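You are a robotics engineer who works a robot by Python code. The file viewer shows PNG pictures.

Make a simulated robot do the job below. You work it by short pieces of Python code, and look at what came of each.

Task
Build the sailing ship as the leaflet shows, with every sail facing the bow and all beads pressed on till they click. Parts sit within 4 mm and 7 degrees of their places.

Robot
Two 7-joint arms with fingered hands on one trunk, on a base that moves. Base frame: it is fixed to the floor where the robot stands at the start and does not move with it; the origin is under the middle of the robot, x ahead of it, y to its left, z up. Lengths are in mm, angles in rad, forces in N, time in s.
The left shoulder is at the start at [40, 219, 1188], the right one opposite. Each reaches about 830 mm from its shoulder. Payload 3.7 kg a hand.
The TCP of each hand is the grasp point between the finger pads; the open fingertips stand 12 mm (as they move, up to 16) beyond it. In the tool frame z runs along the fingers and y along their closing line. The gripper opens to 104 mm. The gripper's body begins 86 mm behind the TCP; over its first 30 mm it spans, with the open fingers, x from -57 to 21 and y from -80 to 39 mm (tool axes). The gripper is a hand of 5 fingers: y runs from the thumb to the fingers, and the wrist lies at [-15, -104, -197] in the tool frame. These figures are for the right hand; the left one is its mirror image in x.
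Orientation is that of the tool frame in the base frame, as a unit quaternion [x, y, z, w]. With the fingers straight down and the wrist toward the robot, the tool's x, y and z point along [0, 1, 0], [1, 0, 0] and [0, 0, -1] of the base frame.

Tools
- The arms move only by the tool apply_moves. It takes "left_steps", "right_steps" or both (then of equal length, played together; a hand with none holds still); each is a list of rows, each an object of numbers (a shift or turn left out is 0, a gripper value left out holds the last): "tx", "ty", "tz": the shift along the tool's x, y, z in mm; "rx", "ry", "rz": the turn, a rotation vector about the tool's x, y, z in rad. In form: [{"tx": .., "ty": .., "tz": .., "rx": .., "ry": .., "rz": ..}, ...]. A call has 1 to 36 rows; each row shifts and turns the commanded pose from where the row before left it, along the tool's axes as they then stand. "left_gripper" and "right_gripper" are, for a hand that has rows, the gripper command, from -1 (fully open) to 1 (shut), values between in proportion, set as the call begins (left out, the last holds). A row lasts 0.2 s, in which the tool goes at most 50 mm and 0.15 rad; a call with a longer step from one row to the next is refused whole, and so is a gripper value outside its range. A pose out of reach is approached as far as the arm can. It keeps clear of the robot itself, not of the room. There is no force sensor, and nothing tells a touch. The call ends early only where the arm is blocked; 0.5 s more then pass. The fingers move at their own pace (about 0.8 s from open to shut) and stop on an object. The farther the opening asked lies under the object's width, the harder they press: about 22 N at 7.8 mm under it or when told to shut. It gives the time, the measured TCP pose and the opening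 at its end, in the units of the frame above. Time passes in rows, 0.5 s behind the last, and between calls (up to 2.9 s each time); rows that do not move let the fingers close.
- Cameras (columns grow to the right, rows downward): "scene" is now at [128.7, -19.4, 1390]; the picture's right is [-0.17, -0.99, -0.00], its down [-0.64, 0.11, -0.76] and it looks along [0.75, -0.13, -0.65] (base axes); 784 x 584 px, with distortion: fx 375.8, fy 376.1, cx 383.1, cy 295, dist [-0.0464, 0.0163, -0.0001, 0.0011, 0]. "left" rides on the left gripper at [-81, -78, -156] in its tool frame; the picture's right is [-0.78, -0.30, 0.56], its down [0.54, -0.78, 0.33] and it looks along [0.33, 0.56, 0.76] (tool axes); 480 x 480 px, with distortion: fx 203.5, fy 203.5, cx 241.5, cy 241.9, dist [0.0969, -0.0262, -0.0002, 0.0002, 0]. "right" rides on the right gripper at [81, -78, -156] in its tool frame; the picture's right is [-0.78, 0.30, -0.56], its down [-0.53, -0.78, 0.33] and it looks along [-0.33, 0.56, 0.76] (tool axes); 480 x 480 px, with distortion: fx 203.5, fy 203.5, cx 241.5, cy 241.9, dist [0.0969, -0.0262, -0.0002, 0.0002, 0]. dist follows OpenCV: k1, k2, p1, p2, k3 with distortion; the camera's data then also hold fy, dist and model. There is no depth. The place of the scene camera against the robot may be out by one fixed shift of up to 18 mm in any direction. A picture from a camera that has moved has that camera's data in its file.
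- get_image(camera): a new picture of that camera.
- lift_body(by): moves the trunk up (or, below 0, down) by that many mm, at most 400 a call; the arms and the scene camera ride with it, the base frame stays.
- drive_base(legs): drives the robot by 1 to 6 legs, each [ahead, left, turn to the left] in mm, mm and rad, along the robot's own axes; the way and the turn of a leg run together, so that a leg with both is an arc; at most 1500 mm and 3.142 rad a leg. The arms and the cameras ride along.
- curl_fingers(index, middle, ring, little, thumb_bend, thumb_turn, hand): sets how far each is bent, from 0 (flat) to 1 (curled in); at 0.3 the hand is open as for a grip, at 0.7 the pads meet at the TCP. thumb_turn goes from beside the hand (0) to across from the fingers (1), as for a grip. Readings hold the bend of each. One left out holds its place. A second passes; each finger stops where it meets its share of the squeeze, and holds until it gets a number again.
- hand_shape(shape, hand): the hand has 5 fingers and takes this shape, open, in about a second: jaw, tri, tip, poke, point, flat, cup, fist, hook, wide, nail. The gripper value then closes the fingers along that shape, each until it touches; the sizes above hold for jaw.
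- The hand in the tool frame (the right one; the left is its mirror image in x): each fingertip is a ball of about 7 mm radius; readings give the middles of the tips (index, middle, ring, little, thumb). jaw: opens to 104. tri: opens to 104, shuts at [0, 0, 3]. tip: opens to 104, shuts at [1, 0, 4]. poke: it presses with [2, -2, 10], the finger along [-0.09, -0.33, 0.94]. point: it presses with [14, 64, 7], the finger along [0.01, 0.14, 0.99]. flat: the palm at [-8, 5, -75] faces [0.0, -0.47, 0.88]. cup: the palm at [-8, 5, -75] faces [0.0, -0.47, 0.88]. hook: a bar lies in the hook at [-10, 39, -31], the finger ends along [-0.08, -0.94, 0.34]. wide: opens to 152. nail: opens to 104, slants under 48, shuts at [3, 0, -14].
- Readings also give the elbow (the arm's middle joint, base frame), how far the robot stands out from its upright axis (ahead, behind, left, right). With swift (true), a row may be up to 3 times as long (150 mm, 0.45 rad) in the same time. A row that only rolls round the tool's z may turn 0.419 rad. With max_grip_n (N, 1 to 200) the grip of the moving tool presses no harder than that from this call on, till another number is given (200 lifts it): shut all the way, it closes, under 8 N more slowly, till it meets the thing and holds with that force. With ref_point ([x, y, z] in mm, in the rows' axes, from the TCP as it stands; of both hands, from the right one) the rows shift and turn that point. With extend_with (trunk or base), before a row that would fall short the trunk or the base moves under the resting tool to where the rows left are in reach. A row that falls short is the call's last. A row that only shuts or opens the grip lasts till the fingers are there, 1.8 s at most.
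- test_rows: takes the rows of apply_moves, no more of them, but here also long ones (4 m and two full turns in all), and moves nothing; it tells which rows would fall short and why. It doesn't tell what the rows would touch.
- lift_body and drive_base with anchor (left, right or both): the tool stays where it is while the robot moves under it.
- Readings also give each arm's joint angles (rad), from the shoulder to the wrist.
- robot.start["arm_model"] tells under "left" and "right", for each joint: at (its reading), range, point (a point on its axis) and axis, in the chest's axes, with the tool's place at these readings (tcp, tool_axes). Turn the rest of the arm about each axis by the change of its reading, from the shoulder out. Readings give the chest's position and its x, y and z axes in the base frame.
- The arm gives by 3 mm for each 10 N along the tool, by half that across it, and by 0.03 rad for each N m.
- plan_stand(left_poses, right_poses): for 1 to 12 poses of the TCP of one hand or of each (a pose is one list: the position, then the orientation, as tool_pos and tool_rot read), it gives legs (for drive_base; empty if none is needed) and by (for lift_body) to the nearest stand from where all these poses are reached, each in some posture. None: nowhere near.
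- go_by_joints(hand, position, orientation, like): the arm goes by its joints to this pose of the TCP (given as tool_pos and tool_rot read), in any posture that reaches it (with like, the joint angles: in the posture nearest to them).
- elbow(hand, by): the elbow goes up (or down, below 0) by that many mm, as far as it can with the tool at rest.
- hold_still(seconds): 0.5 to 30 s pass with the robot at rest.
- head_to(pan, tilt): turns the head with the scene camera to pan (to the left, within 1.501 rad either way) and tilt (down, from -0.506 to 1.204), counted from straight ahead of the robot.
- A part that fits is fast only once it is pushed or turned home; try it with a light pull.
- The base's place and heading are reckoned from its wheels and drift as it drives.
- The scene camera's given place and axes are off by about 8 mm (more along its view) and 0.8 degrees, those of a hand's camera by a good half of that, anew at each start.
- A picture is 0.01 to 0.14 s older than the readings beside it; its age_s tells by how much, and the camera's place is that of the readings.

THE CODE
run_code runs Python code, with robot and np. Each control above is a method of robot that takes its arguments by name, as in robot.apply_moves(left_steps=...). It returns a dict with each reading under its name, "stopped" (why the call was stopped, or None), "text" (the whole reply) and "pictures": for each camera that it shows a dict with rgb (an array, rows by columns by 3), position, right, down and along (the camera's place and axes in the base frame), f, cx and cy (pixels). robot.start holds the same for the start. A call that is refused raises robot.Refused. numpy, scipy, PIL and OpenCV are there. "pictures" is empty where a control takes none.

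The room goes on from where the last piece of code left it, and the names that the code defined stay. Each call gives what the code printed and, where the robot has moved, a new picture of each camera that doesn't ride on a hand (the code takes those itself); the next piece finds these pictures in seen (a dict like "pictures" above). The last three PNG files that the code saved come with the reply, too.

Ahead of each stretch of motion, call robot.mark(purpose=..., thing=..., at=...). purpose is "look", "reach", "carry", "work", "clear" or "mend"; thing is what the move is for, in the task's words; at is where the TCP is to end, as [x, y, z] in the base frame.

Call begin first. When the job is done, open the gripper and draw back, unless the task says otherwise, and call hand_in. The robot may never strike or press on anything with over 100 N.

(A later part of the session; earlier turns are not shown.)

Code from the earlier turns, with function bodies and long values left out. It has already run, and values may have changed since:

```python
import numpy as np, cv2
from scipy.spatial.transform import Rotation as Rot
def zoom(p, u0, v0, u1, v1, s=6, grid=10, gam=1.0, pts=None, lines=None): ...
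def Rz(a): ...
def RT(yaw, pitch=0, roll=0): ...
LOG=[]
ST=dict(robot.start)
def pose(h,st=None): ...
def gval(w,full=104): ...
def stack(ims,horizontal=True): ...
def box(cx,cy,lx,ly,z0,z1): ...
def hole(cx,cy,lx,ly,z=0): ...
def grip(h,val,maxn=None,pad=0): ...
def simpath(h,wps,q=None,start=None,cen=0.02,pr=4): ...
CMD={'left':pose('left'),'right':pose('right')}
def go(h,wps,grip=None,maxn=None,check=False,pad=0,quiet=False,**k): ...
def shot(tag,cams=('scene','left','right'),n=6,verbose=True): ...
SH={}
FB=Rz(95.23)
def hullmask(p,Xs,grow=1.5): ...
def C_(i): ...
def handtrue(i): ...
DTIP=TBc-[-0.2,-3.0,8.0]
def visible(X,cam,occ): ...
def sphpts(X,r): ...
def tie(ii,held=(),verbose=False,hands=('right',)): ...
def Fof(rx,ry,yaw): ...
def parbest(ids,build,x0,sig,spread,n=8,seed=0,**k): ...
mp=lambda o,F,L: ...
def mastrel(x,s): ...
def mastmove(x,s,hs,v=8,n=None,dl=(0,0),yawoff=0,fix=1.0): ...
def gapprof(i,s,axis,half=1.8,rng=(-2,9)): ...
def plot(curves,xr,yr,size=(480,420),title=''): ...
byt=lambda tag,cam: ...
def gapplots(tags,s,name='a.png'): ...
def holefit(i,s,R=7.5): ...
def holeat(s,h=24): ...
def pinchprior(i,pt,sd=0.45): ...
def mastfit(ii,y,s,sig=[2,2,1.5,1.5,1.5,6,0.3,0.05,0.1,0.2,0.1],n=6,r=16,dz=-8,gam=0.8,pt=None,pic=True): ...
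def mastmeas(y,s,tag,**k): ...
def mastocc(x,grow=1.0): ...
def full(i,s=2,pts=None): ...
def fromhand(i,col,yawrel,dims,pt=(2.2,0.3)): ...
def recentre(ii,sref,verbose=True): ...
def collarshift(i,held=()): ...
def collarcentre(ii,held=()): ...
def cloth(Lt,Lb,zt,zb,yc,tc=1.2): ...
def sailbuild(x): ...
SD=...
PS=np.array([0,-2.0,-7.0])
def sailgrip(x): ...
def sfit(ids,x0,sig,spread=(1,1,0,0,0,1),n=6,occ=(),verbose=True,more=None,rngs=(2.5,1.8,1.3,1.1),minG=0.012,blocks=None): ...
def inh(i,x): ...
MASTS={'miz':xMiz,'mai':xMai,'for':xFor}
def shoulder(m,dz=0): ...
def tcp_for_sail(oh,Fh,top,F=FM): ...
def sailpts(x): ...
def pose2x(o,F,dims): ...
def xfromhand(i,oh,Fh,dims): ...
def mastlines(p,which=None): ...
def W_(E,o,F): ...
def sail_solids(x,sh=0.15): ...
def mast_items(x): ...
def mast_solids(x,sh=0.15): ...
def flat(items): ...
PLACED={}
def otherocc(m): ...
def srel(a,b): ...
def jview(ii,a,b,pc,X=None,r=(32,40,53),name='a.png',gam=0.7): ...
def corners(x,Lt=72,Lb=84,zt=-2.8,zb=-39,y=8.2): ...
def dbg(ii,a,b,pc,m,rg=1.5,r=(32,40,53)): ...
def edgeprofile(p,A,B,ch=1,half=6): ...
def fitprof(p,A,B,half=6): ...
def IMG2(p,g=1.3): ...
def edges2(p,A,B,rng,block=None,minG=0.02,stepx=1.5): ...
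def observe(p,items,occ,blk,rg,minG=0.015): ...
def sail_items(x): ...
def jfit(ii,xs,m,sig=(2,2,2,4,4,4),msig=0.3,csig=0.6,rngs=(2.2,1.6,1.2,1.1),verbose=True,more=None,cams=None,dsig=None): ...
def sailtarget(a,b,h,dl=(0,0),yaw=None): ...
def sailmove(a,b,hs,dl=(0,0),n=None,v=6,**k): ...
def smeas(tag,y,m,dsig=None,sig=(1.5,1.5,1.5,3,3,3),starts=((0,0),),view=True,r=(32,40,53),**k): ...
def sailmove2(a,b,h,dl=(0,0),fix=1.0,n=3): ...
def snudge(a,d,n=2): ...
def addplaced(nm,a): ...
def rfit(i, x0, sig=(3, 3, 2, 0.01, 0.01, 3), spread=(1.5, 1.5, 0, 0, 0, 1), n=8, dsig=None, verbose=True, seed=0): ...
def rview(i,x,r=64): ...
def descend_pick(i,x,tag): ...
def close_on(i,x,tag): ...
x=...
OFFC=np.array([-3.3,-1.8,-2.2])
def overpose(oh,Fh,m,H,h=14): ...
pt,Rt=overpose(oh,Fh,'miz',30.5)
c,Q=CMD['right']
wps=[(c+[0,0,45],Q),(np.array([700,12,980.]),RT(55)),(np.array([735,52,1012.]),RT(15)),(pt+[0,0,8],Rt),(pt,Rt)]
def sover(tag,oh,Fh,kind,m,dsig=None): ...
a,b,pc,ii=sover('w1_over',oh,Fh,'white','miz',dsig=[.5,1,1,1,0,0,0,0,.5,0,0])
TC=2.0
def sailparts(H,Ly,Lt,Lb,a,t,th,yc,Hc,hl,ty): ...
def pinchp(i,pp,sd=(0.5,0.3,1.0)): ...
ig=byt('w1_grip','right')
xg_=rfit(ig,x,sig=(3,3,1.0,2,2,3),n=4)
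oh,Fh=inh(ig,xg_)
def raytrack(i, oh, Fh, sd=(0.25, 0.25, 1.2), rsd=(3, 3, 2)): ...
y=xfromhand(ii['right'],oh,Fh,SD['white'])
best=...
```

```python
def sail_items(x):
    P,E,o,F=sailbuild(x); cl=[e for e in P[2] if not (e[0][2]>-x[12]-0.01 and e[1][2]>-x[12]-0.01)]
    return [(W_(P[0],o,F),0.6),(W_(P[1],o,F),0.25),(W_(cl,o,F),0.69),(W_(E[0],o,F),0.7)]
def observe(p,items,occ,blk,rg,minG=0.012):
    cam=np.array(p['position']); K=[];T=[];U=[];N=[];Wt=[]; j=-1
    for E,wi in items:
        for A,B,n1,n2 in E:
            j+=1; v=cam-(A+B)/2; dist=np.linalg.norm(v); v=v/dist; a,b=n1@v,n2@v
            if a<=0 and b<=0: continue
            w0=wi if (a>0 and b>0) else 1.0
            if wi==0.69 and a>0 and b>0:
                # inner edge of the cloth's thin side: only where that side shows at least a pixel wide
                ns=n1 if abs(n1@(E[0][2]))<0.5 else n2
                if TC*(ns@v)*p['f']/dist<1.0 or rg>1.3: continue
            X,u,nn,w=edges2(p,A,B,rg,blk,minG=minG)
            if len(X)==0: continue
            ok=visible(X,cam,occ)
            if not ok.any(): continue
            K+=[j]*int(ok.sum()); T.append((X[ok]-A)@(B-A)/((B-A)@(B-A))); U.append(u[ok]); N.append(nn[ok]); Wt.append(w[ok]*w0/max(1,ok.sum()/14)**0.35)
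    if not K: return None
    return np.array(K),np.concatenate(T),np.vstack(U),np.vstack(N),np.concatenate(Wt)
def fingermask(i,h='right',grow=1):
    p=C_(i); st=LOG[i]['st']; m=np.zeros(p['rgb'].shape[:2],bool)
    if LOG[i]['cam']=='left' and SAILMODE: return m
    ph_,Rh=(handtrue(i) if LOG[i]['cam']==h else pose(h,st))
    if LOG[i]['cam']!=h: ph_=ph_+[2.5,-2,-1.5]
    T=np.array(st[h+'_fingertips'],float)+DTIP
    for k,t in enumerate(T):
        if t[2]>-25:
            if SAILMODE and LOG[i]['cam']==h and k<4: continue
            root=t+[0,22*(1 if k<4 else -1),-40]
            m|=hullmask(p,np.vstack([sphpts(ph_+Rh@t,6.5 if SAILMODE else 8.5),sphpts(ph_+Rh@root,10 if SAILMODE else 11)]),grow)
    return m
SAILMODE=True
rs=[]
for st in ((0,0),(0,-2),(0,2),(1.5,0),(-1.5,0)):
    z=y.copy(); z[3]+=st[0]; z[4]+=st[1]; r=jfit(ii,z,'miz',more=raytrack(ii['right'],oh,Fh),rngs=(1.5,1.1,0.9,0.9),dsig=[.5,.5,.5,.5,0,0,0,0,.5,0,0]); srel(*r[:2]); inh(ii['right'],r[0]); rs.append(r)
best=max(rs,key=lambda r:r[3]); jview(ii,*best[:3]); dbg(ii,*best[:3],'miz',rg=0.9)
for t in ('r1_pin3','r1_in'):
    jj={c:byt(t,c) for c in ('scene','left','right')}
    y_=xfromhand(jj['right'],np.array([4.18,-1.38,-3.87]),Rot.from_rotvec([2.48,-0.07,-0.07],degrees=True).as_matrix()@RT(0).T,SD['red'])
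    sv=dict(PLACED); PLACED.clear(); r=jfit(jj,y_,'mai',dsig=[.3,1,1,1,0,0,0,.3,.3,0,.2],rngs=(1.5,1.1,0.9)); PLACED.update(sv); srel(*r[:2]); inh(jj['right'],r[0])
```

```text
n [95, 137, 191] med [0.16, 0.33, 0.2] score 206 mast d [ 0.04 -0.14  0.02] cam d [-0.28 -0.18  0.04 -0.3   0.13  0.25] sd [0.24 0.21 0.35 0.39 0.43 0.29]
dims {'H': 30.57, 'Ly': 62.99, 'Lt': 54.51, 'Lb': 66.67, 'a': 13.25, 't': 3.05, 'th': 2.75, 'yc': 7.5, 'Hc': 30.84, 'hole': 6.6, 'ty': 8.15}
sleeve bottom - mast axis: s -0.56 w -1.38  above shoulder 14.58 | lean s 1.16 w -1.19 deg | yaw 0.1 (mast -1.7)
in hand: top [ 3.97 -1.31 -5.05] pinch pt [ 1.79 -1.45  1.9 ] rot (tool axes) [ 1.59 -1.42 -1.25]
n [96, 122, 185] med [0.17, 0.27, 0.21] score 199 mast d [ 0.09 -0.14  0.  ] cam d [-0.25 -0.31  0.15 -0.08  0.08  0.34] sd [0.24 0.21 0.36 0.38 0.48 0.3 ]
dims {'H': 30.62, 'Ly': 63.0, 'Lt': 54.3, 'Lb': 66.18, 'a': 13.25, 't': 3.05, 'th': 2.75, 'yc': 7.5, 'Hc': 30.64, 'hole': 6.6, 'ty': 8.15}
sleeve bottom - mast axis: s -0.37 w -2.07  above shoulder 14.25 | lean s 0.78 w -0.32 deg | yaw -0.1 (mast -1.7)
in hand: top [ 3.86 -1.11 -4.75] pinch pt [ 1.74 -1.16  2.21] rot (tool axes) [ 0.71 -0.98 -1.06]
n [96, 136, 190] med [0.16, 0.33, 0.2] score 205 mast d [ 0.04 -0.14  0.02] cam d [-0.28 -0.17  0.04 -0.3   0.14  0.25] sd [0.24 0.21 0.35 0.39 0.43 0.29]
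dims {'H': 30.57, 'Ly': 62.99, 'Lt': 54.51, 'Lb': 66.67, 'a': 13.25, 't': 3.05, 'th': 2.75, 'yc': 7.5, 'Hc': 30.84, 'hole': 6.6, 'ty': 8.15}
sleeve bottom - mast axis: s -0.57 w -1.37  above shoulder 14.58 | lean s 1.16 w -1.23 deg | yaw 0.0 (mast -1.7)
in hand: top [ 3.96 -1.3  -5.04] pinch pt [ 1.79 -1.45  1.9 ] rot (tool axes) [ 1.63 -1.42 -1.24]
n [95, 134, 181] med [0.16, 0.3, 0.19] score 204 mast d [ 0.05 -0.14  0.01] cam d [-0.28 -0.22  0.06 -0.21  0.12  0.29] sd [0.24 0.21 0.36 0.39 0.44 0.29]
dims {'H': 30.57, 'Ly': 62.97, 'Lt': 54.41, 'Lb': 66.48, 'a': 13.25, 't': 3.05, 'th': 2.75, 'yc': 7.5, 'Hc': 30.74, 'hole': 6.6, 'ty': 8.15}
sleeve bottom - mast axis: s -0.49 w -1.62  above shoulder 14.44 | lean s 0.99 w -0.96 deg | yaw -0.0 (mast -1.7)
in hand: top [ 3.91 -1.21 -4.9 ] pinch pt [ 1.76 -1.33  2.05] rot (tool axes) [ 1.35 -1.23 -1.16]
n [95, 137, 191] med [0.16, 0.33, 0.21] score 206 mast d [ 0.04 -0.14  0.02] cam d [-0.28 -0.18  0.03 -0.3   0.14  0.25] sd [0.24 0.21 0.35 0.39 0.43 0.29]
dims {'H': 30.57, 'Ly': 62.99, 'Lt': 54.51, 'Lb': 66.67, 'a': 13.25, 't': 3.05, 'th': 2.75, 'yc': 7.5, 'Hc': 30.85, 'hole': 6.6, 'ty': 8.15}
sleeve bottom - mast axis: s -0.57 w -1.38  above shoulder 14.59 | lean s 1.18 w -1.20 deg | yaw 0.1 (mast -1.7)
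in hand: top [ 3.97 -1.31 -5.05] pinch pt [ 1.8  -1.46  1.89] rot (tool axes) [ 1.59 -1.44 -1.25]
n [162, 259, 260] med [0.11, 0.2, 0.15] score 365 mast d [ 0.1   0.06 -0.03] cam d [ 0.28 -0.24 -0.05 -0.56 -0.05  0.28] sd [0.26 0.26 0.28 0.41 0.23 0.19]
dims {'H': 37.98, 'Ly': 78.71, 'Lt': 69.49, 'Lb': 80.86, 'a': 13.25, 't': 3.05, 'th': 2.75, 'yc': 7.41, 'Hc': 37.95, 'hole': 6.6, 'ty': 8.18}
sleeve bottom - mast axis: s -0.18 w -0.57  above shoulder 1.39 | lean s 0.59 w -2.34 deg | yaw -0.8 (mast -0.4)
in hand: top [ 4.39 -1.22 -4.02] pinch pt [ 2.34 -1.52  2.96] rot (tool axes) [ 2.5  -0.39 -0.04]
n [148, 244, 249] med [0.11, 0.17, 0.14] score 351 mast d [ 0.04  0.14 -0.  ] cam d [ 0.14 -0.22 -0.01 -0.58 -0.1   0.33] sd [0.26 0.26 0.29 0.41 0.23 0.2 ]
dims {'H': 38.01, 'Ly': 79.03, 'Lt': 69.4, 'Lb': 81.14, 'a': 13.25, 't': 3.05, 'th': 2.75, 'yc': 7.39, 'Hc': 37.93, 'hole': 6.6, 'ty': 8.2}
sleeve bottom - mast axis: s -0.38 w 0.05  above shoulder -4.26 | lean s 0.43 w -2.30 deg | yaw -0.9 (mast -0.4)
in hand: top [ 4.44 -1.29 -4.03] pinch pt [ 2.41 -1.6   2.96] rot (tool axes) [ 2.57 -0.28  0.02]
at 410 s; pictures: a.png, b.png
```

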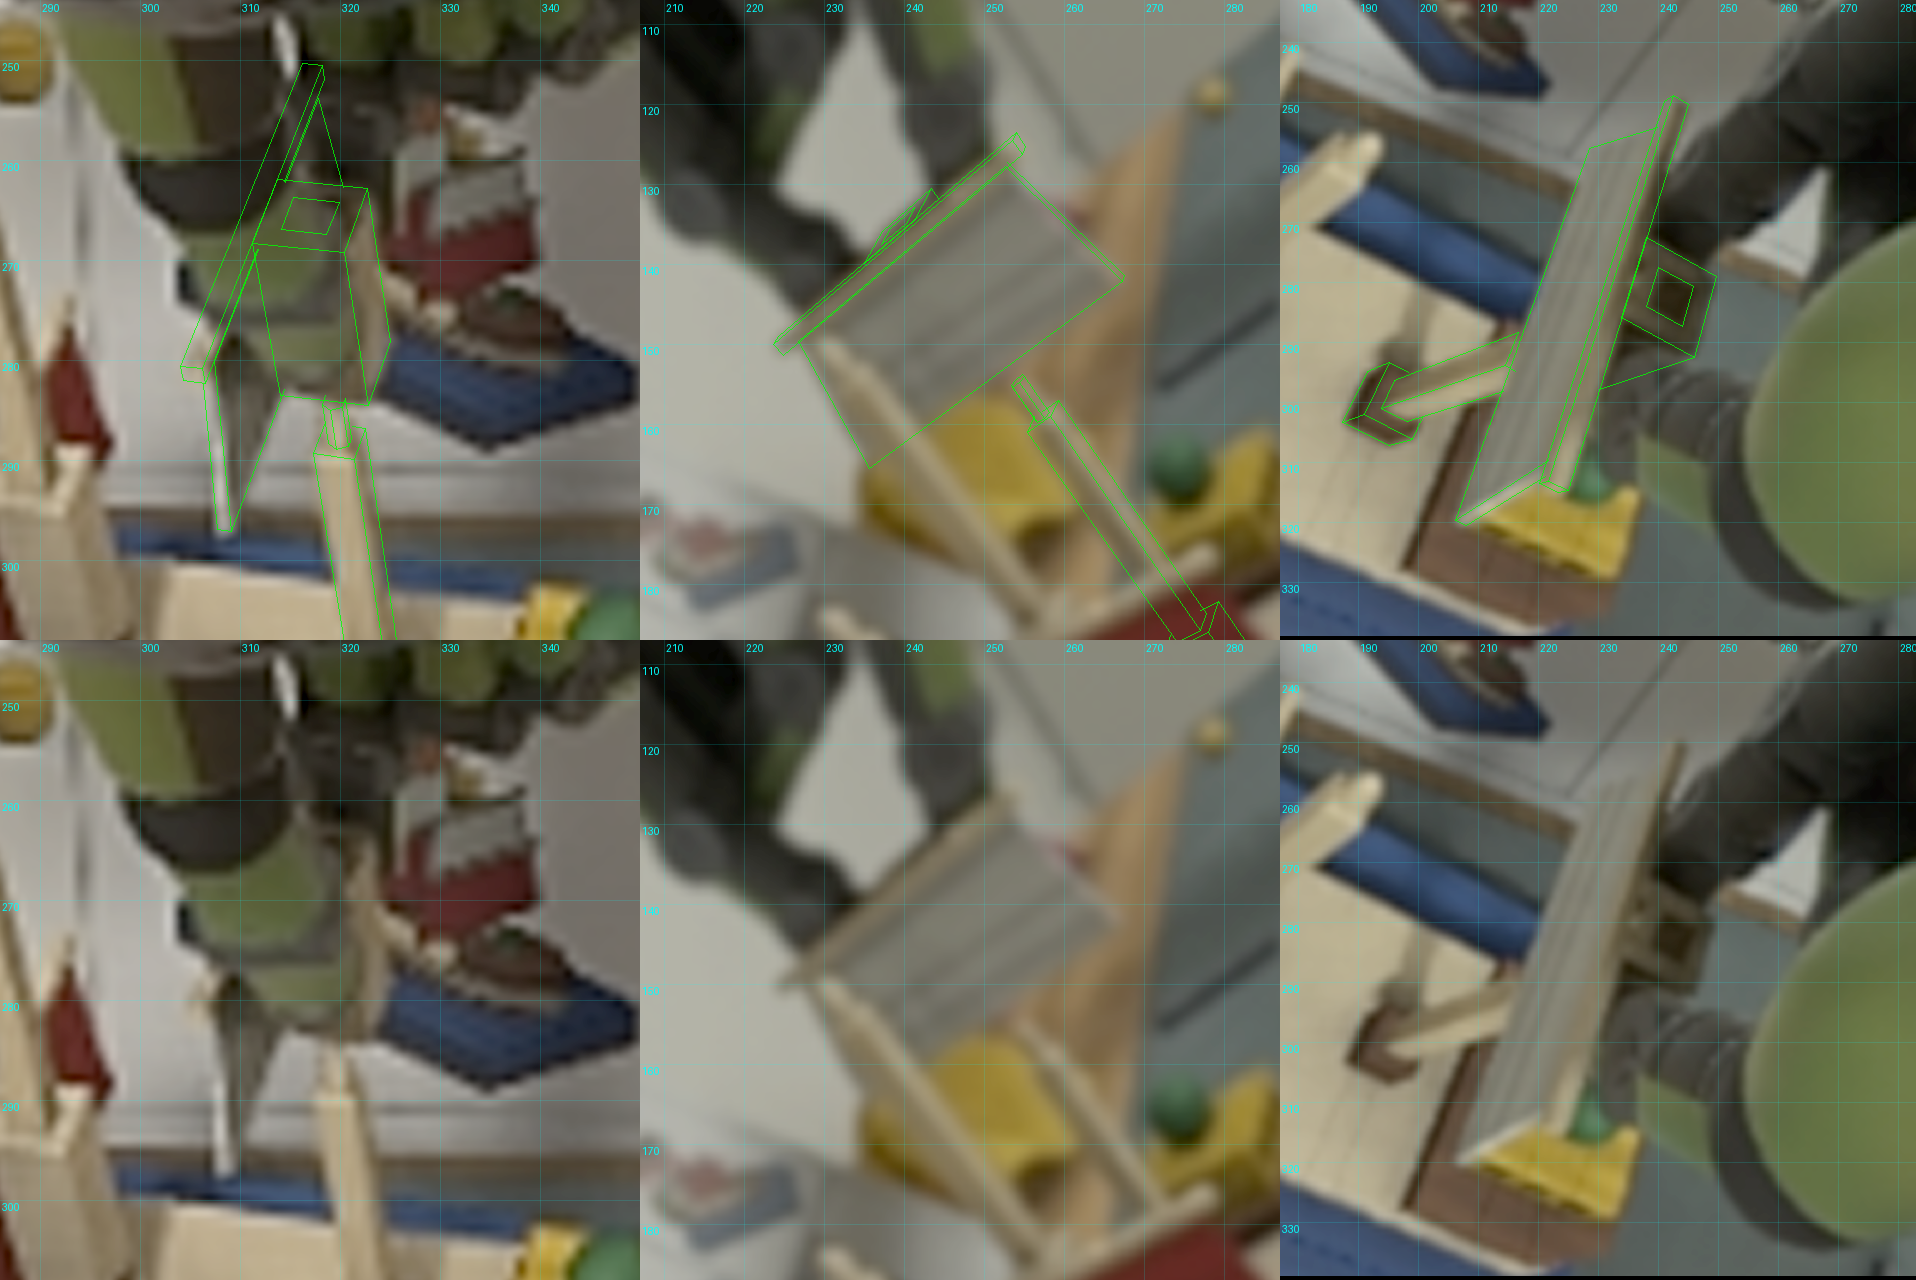

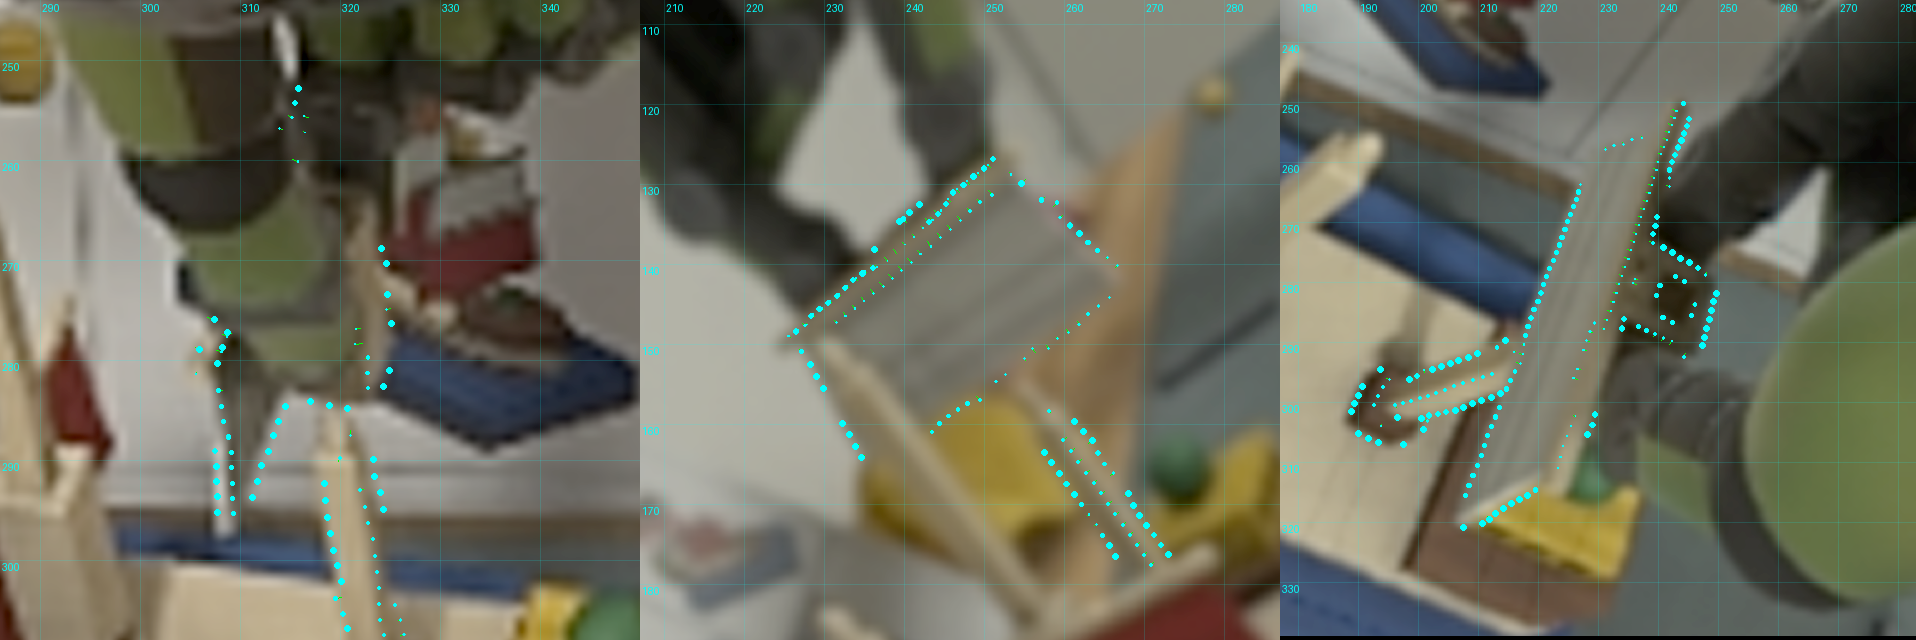

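```python
a,b,pc,_=best; MASTS['miz']=b.copy(); SD['white']=[30.6,63,54.5,66.6,13.25,3.05,2.75,7.45,30.7,6.6,8.15]; a[6:]=SD['white']; oh,Fh=inh(ii['right'],a)
def slide(a,d,first=-1.0,v=4):
    c,Q=CMD['right']; d=np.array(d,float)
    go('right',[(c+FB@[d[0],d[1],first],Q),(c+FB@d,Q)],v=v,v0=0.6,v1=0.6,blend=1,pad=1); print(ST['right_fingertips'][0],ST['right_fingertips'][4]); y=a.copy(); y[:3]+=FB@d; return y
def strack(tag,y,m,oh,Fh,msig=0.3,sd=(0.25,0.25,0.5),rsd=(2,2,2),starts=((0,0),(0,-2),(0,2)),view=True,rn=(1.5,1.1,0.9,0.9)):
    ii=shot(tag,verbose=False,n=8); tie(ii,[sailpts(y)]); y=xfromhand(ii['right'],oh,Fh,y[6:]); rs=[]
    for st in starts:
        z=y.copy(); z[3]+=st[0]; z[4]+=st[1]; rs.append(jfit(ii,z,m,more=raytrack(ii['right'],oh,Fh,sd,rsd),rngs=rn,msig=msig,verbose=st==starts[0])); print(round(rs[-1][3]),end=' '); srel(*rs[-1][:2])
    a,b,pc,sc=max(rs,key=lambda q:q[3]); inh(ii['right'],a)
    if view: jview(ii,a,b,pc)
    return a,b,pc,ii
y=slide(a,[0.55,1.45,-12.4])
a,b,pc,ii=strack('w1_pin',y,'miz',oh,Fh)
```

```text
in hand: top [ 3.97 -1.31 -5.05] pinch pt [ 1.79 -1.45  1.9 ] rot (tool axes) [ 1.59 -1.42 -1.25]
right t 410.8 at [755.   79.5 982.5] yaw 3.4 meas-cmd [-5.2 -1.3 -0.8] deg [ 0.04 -0.21 -0.1 ] w 9.0 q [ 1.65  0.43 -1.7   1.87  1.   -1.7   1.95]
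[1.2, 9.7, 3.8] [0.2, -13.0, 3.4]
n [94, 129, 196] med [0.21, 0.3, 0.21] score 202 mast d [-0.01  0.08  0.01] cam d [-0.47 -0.14 -0.28  0.04  0.24  0.39] sd [0.21 0.19 0.29 0.33 0.47 0.29]
202 sleeve bottom - mast axis: s -1.11 w -0.05  above shoulder 1.65 | lean s 0.91 w -1.34 deg | yaw -0.0 (mast -1.7)
201 sleeve bottom - mast axis: s -1.10 w -0.07  above shoulder 1.66 | lean s 0.91 w -1.29 deg | yaw 0.0 (mast -1.7)
202 sleeve bottom - mast axis: s -1.11 w -0.04  above shoulder 1.65 | lean s 0.91 w -1.39 deg | yaw -0.0 (mast -1.7)
in hand: top [ 3.85 -1.43 -5.13] pinch pt [ 1.7  -1.6   1.83] rot (tool axes) [ 1.8  -1.23 -1.13]
at 411 s; pictures: scene, a.png
```

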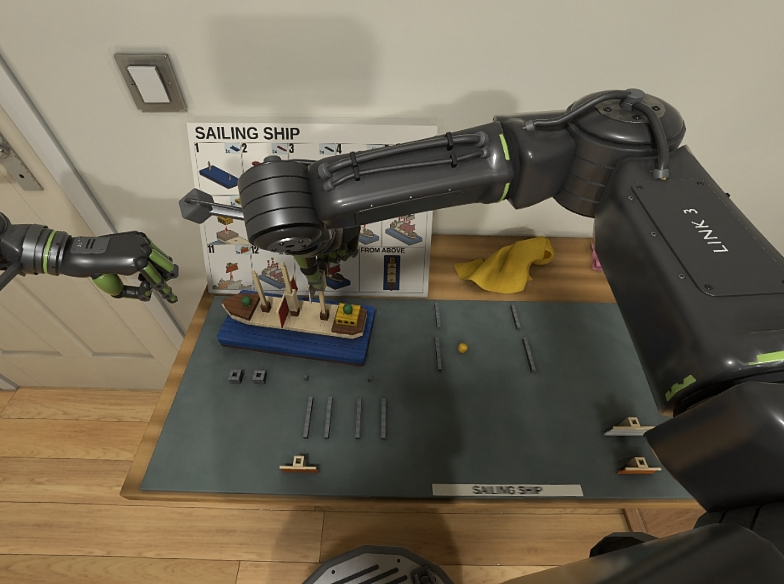

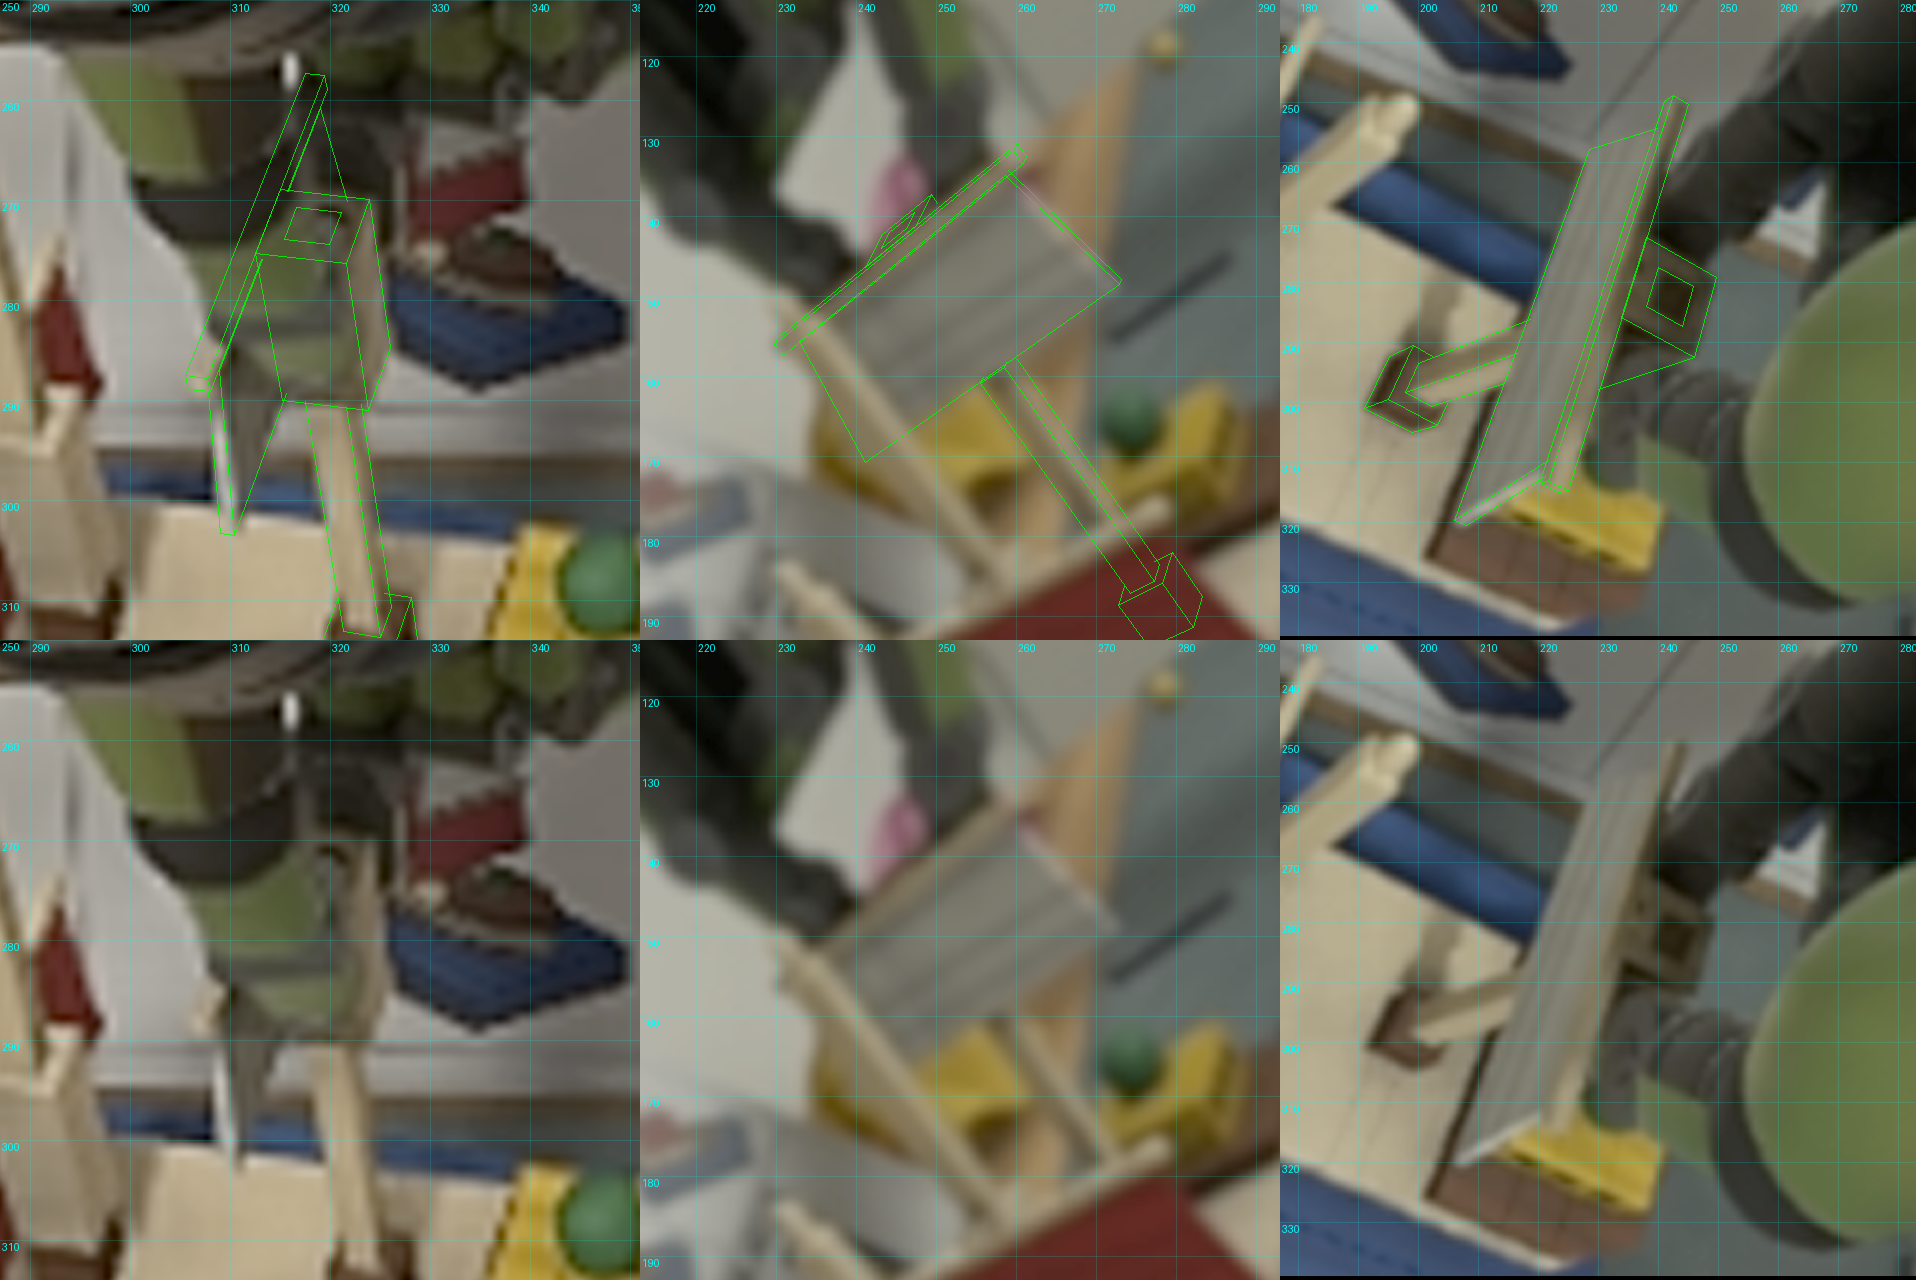

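```python
oh,Fh=inh(ii['right'],a)
y=snudge(a,[1.05,0.0,-0.4])
a,b,pc,ii=strack('w1_pin2',y,'miz',oh,Fh,view=False)
```

```text
in hand: top [ 3.85 -1.43 -5.13] pinch pt [ 1.7  -1.6   1.83] rot (tool axes) [ 1.8  -1.23 -1.13]
right t 411.5 at [756.4  81.5 983. ] yaw 3.4 meas-cmd [-3.7 -0.4  0.1] deg [ 0.04 -0.21 -0.1 ] w 9.0 q [ 1.65  0.43 -1.7   1.87  1.   -1.7   1.95]
[1.2, 9.7, 3.8] [0.2, -13.0, 3.4]
n [89, 125, 196] med [0.16, 0.37, 0.18] score 202 mast d [-0.01  0.04 -0.  ] cam d [-0.35 -0.12 -0.29 -0.04  0.27  0.4 ] sd [0.21 0.19 0.29 0.32 0.47 0.28]
202 sleeve bottom - mast axis: s -0.48 w 0.41  above shoulder 1.49 | lean s 1.10 w -1.46 deg | yaw -0.0 (mast -1.7)
202 sleeve bottom - mast axis: s -0.48 w 0.41  above shoulder 1.49 | lean s 1.09 w -1.46 deg | yaw -0.0 (mast -1.7)
202 sleeve bottom - mast axis: s -0.49 w 0.43  above shoulder 1.48 | lean s 1.08 w -1.53 deg | yaw -0.1 (mast -1.7)
in hand: top [ 3.81 -1.42 -5.16] pinch pt [ 1.64 -1.61  1.78] rot (tool axes) [ 1.83 -1.39 -1.09]
at 412 s; pictures: scene
```

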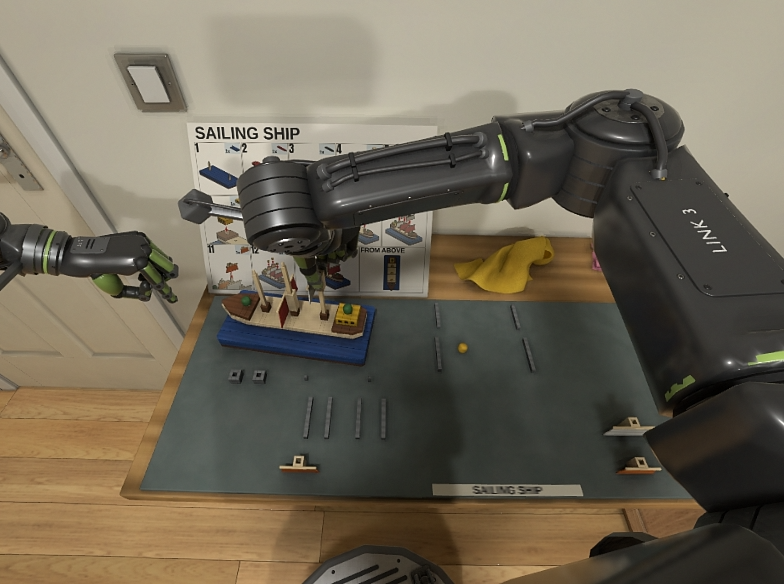

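```python
y=slide(a,[0.6,-0.3,-5.2],first=-0.3,v=2)
a,b,pc,ii=strack('w1_in',y,'miz',oh,Fh,msig=0.8,sd=(1,1,1.5),rsd=(4,4,4))
```

```text
right t 412.6 at [757.1  81.2 976.6] yaw 3.4 meas-cmd [-3.2 -1.3 -1.1] deg [ 0.04 -0.21 -0.1 ] w 9.0 q [ 1.64  0.42 -1.7   1.86  0.99 -1.69  1.95]
[1.2, 9.7, 3.8] [0.2, -13.0, 3.4]
n [96, 115, 197] med [0.2, 0.3, 0.17] score 196 mast d [-0.01  0.56  0.  ] cam d [-0.42  0.09 -0.05 -0.17  0.46  0.56] sd [0.3  0.26 0.39 0.35 0.51 0.29]
196 sleeve bottom - mast axis: s 0.24 w 0.31  above shoulder -4.00 | lean s 1.33 w -0.57 deg | yaw 0.2 (mast -1.7)
196 sleeve bottom - mast axis: s 0.25 w 0.27  above shoulder -4.00 | lean s 1.34 w -0.46 deg | yaw 0.2 (mast -1.7)
197 sleeve bottom - mast axis: s 0.21 w 0.36  above shoulder -3.99 | lean s 1.32 w -0.81 deg | yaw 0.1 (mast -1.7)
in hand: top [ 3.75 -1.53 -5.48] pinch pt [ 1.56 -1.69  1.46] rot (tool axes) [ 1.74 -1.54 -1.21]
at 413 s; pictures: scene, a.png
```

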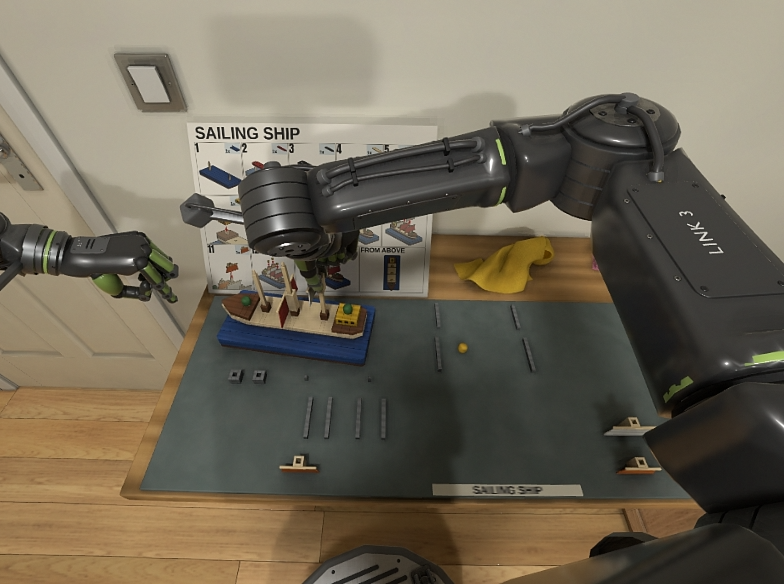

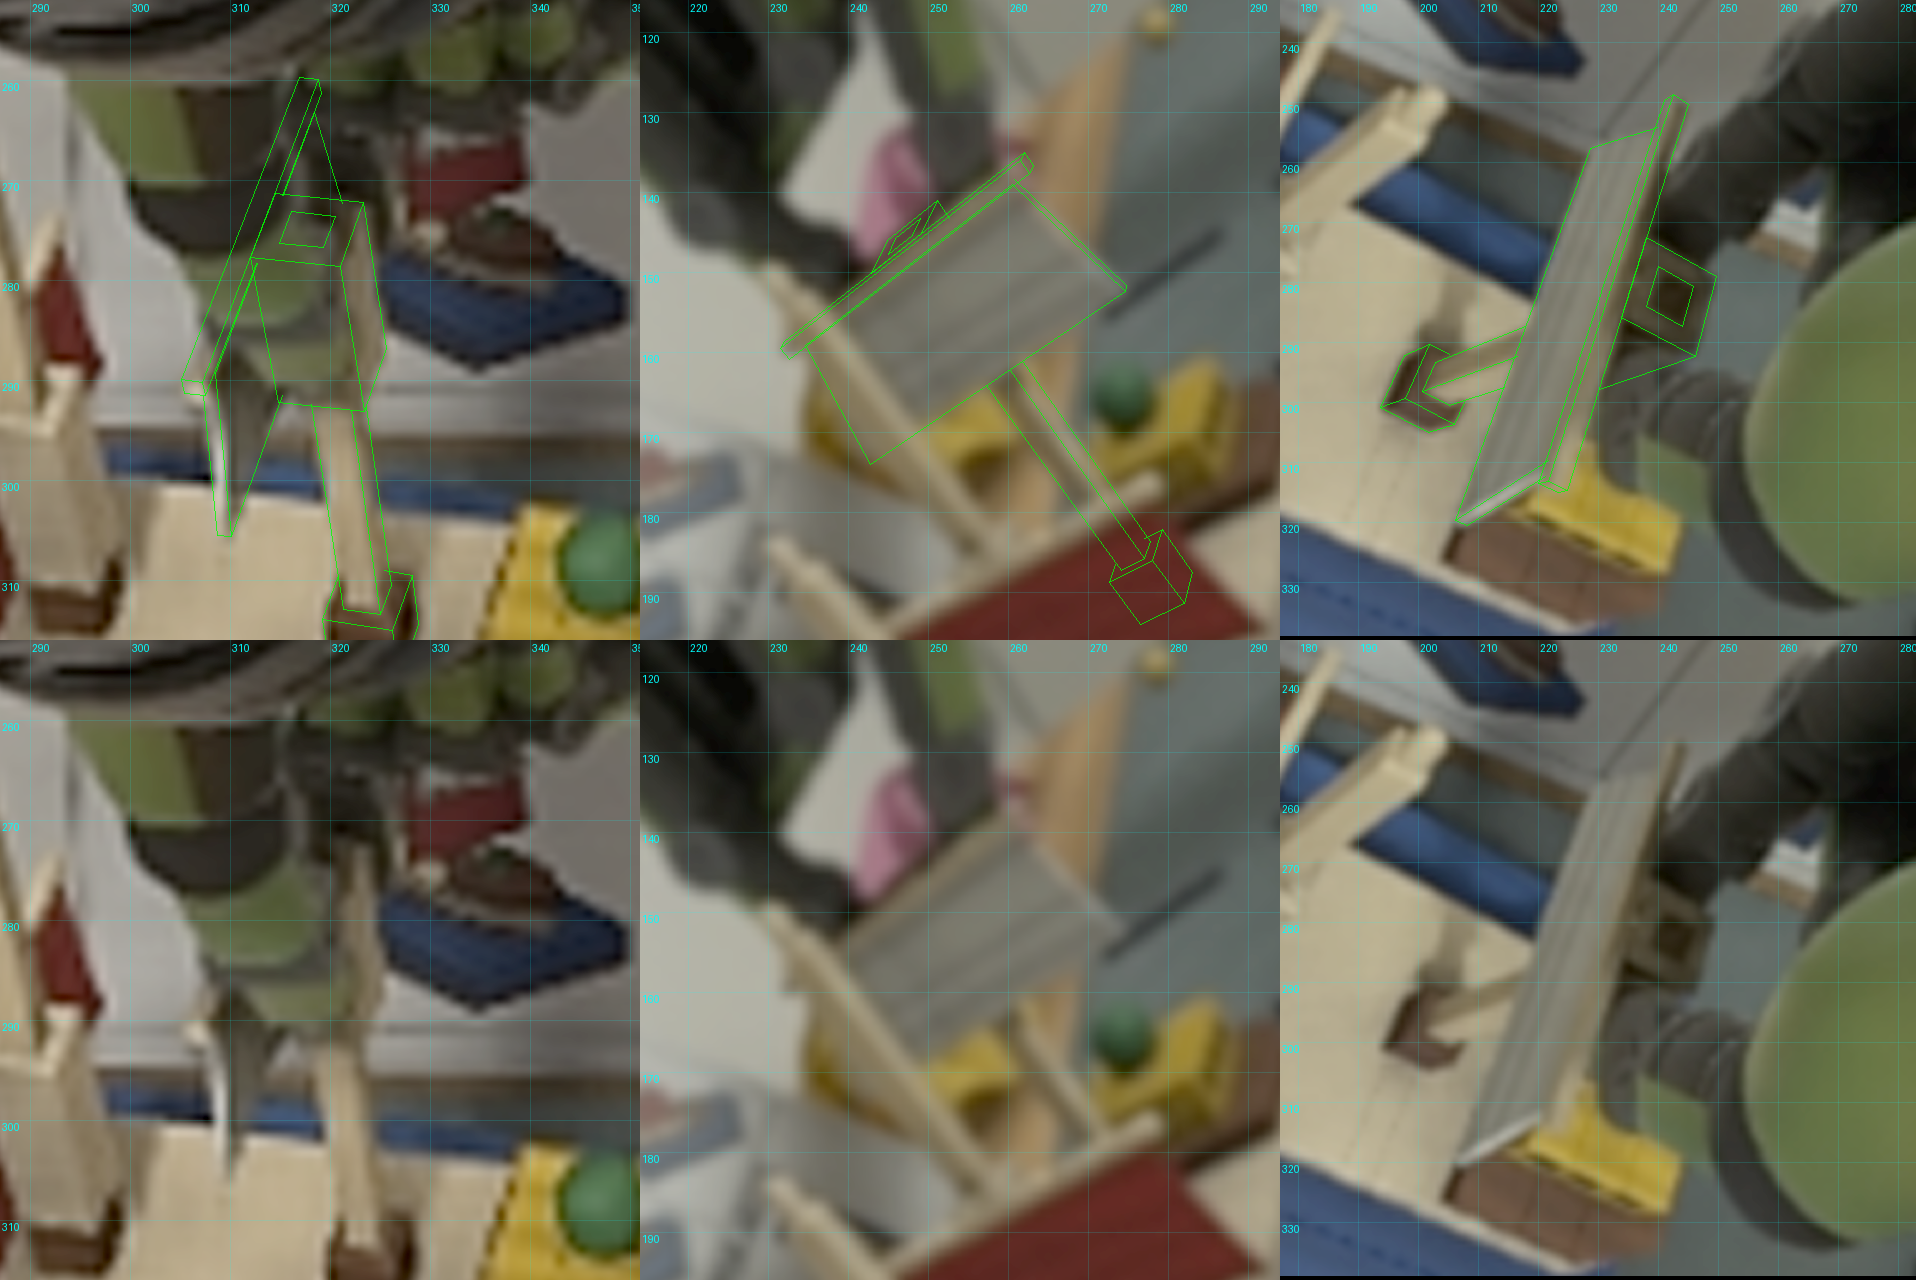

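```python
b0=MASTS['miz'].copy(); b0[5]=5.0
y=sailmove(a,b0,[-10,-53.5],v=12)
robot.mark(purpose='clear',thing='white sail',at=[757,80,1000])
grip('right',gval(28))
y=pose2x(*sailtarget(a,b0,-(b0[6]-13.3)),SD['white'])
a,b,pc,ii=smeas('w1_free',y,'miz',msig=1.0,starts=((0,0),(0,-2),(2,0)),sig=(1,1,2,2,2,6))
```

```text
right t 414.0 at [755.6  81.  927.9] yaw 3.4 meas-cmd [-3.8 -0.7 -0.4] deg [-0.21 -0.24  0.1 ] w 9.0 q [ 1.57  0.42 -1.79  1.87  0.88 -1.63  2.03]
[1.2, 9.7, 3.8] [0.2, -13.0, 3.4]
right [755.5  81.  928.1] yaw 3.4 z-axis [ 0.026  0.03  -0.999] w 27.7 q [ 1.57  0.42 -1.79  1.87  0.88 -1.63  2.03] elbow [752.1, -213.3, 1183.5]
t 415.4 stopped None chest [293.5, -119.0, 1189.0]
[[-0.5, 21.9, 4.0], [-7.9, -4.7, -48.3], [-25.9, -6.4, -55.2], [-36.0, -9.2, -62.7], [0.0, -21.6, 2.6]]
[142, 149, 143]
n [64, 85, 174] med [0.3, 0.31, 0.21] score 141 mast d [0.03 1.08 0.07] cam d [-0.59  0.07 -0.16  0.16  0.42  0.62] sd [0.39 0.36 0.47 0.41 0.53 0.3 ]
sleeve bottom - mast axis: s 0.16 w 0.40  above shoulder -56.12 | lean s 0.62 w 0.10 deg | yaw 1.7 (mast -1.7)
in hand: top [ 4.   -1.5  -2.79] pinch pt [ 1.76 -1.71  4.13] rot (tool axes) [ 2.55 -1.94 -2.77]
at 415 s; pictures: scene, a.png
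```

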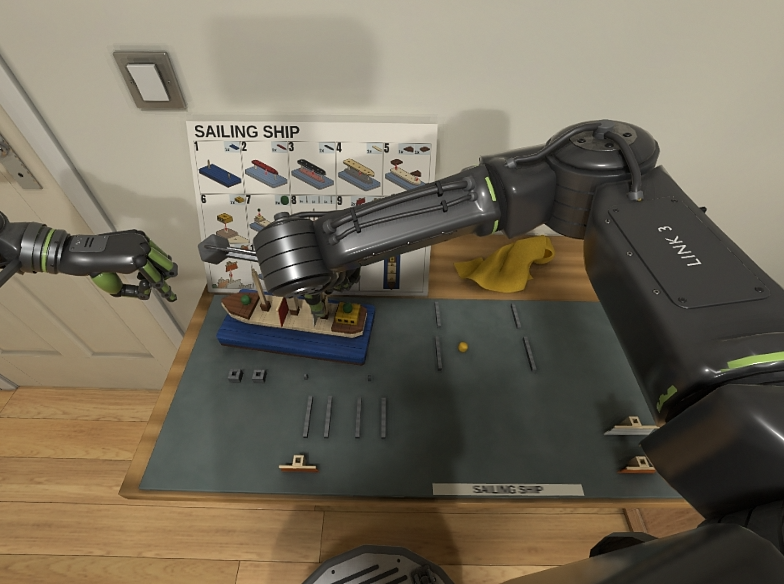

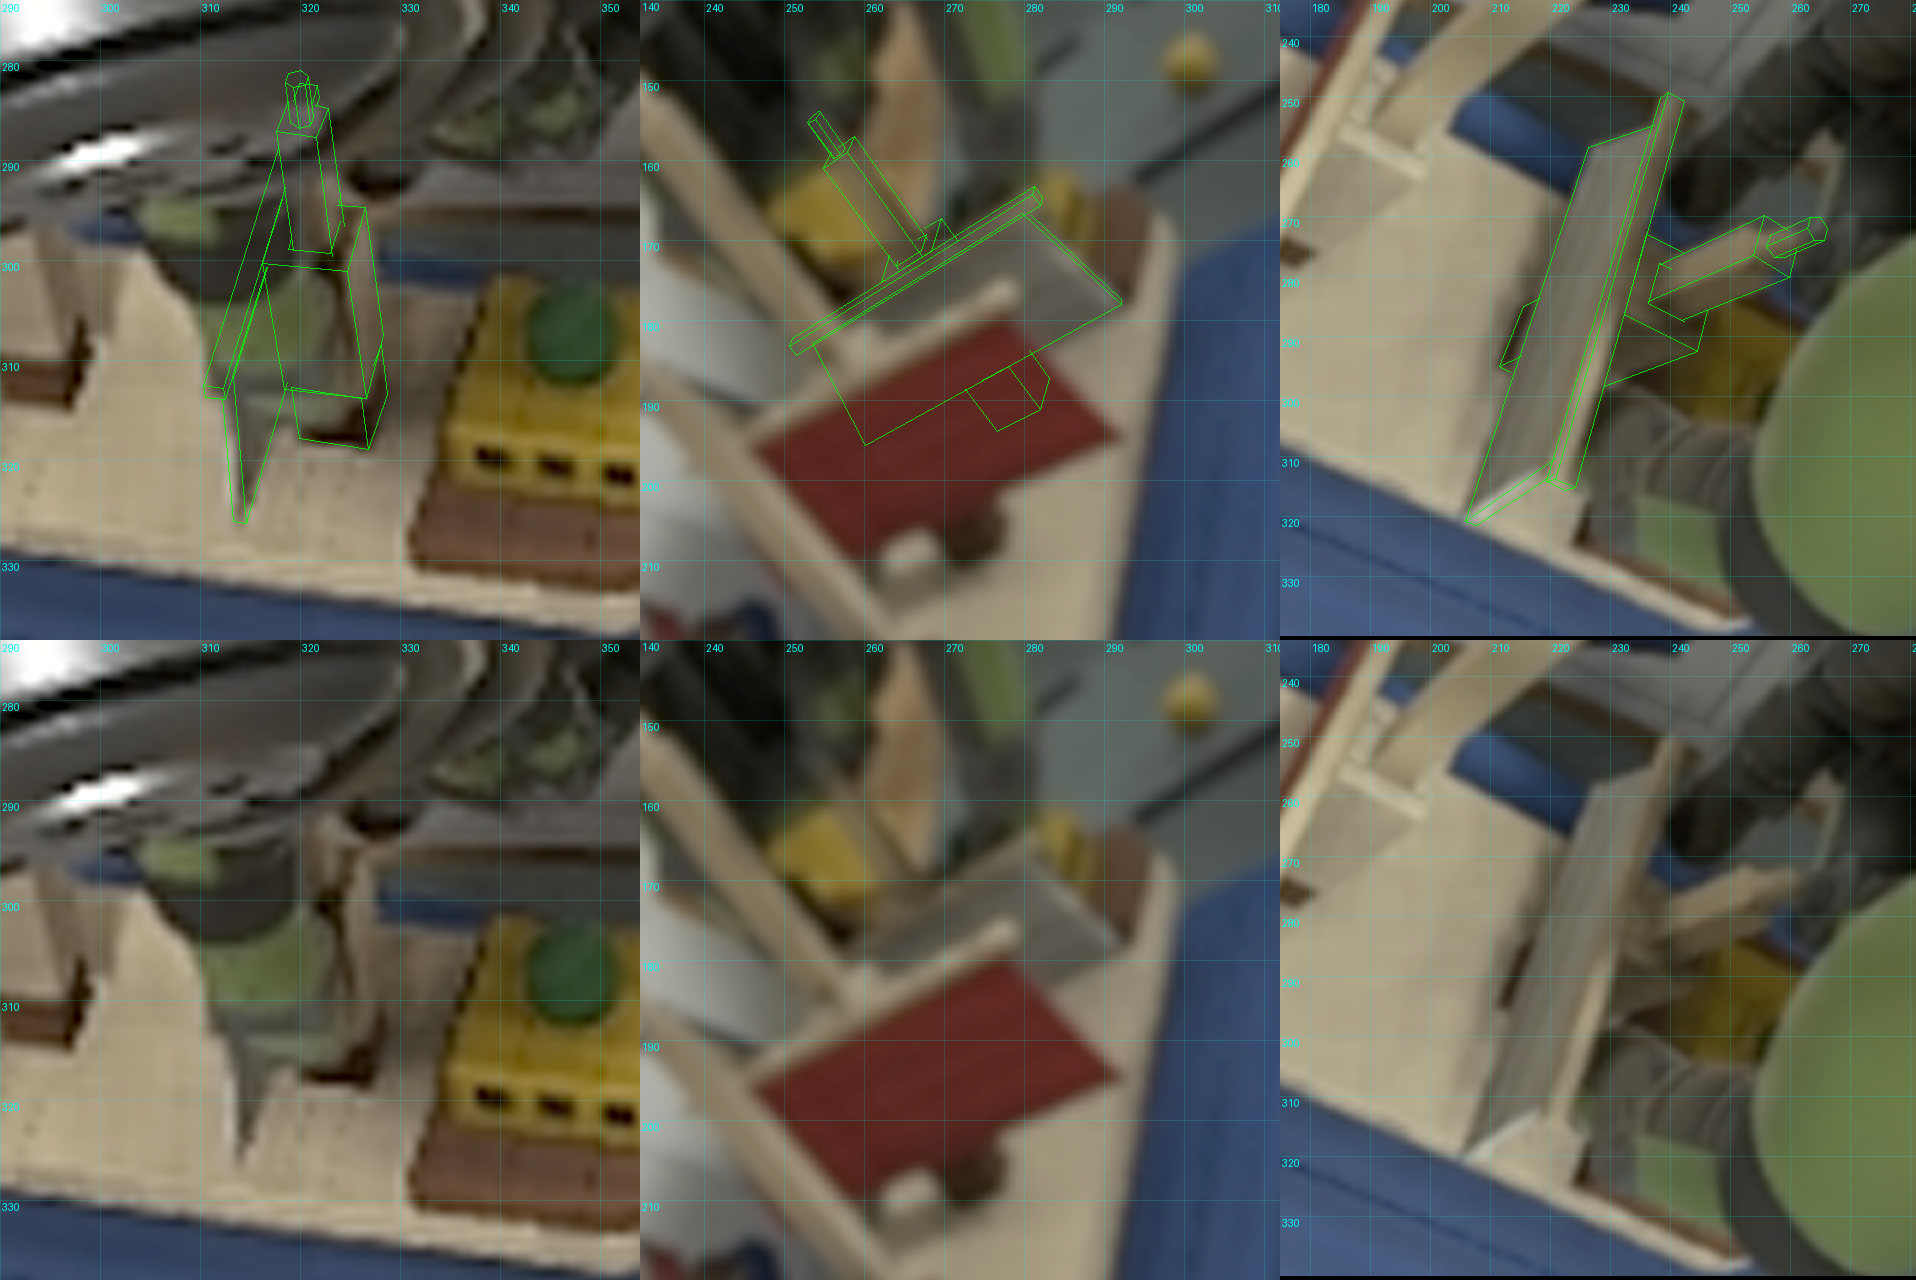

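```python
addplaced('white_miz',a)
xr2=np.r_[SH['red2'][:2],875.4,0,0,102.5,SD['red']]
pg,Rg=sailgrip(xr2); pg=pg+[1.5,0,1.0]; print(pg)
c,Q=CMD['right']
wps=[(c+[0,0,62],Q),(np.array([785,-100,1000.]),RT(25)),(np.array([800,-290,985.]),RT(55)),(pg+[12,50,65],RT(97)),(pg+[0,0,28],Rg)]
q=simpath('right',wps,pr=4)
```

```text
[ 739.20830161 -580.05675029  872.8       ]
[756.  81. 928.] 3 [ 1.57  0.42 -1.79  1.86  0.88 -1.62  2.03] err 0.0 elbow [ 753. -212. 1186.]
[760.  75. 982.] 4 [ 1.69  0.46 -1.75  1.89  1.   -1.64  1.97] err 0.0 elbow [ 754. -225. 1220.]
[768.  24. 993.] 10 [ 1.75  0.65 -1.78  2.07  1.   -1.57  1.85] err 0.0 elbow [ 758. -288. 1232.]
[776. -35. 997.] 17 [ 1.79  0.9  -1.81  2.22  0.98 -1.46  1.66] err 0.0 elbow [ 747. -366. 1231.]
[784. -95. 999.] 25 [ 1.82  1.17 -1.83  2.31  0.99 -1.32  1.39] err 0.0 elbow [ 714. -444. 1220.]
[ 789. -155.  996.] 34 [ 1.83  1.46 -1.83  2.35  1.06 -1.16  1.  ] err 0.0 elbow [ 660. -514. 1200.]
[ 794. -214.  991.] 43 [ 1.83  1.71 -1.81  2.31  1.26 -1.02  0.51] err 0.0 elbow [ 597. -559. 1180.]
[ 798. -274.  986.] 53 [ 1.82  1.88 -1.79  2.19  1.54 -0.99 -0.03] err 0.0 elbow [ 547. -581. 1167.]
[ 791. -332.  977.] 62 [ 1.83  2.01 -1.79  2.07  1.79 -1.06 -0.52] err 0.0 elbow [ 510. -591. 1157.]
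[ 780. -390.  965.] 73 [ 1.84  2.09 -1.8   1.91  1.96 -1.21 -0.93] err 0.0 elbow [ 487. -594. 1149.]
[ 768. -448.  954.] 83 [ 1.84  2.11 -1.8   1.73  2.05 -1.39 -1.28] err 0.0 elbow [ 479. -594. 1146.]
[ 756. -506.  942.] 93 [ 1.82  2.1  -1.81  1.52  2.09 -1.57 -1.61] err 0.0 elbow [ 483. -594. 1150.]
[ 745. -558.  917.] 100 [ 1.8   2.06 -1.88  1.31  2.11 -1.66 -1.92] err 0.0 elbow [ 494. -593. 1155.]
[ 739. -580.  901.] 102 [ 1.79  2.03 -1.94  1.2   2.12 -1.67 -2.05] err 0.0 elbow [ 502. -592. 1156.]
at 415 s; pictures: none, as the robot has not moved
```

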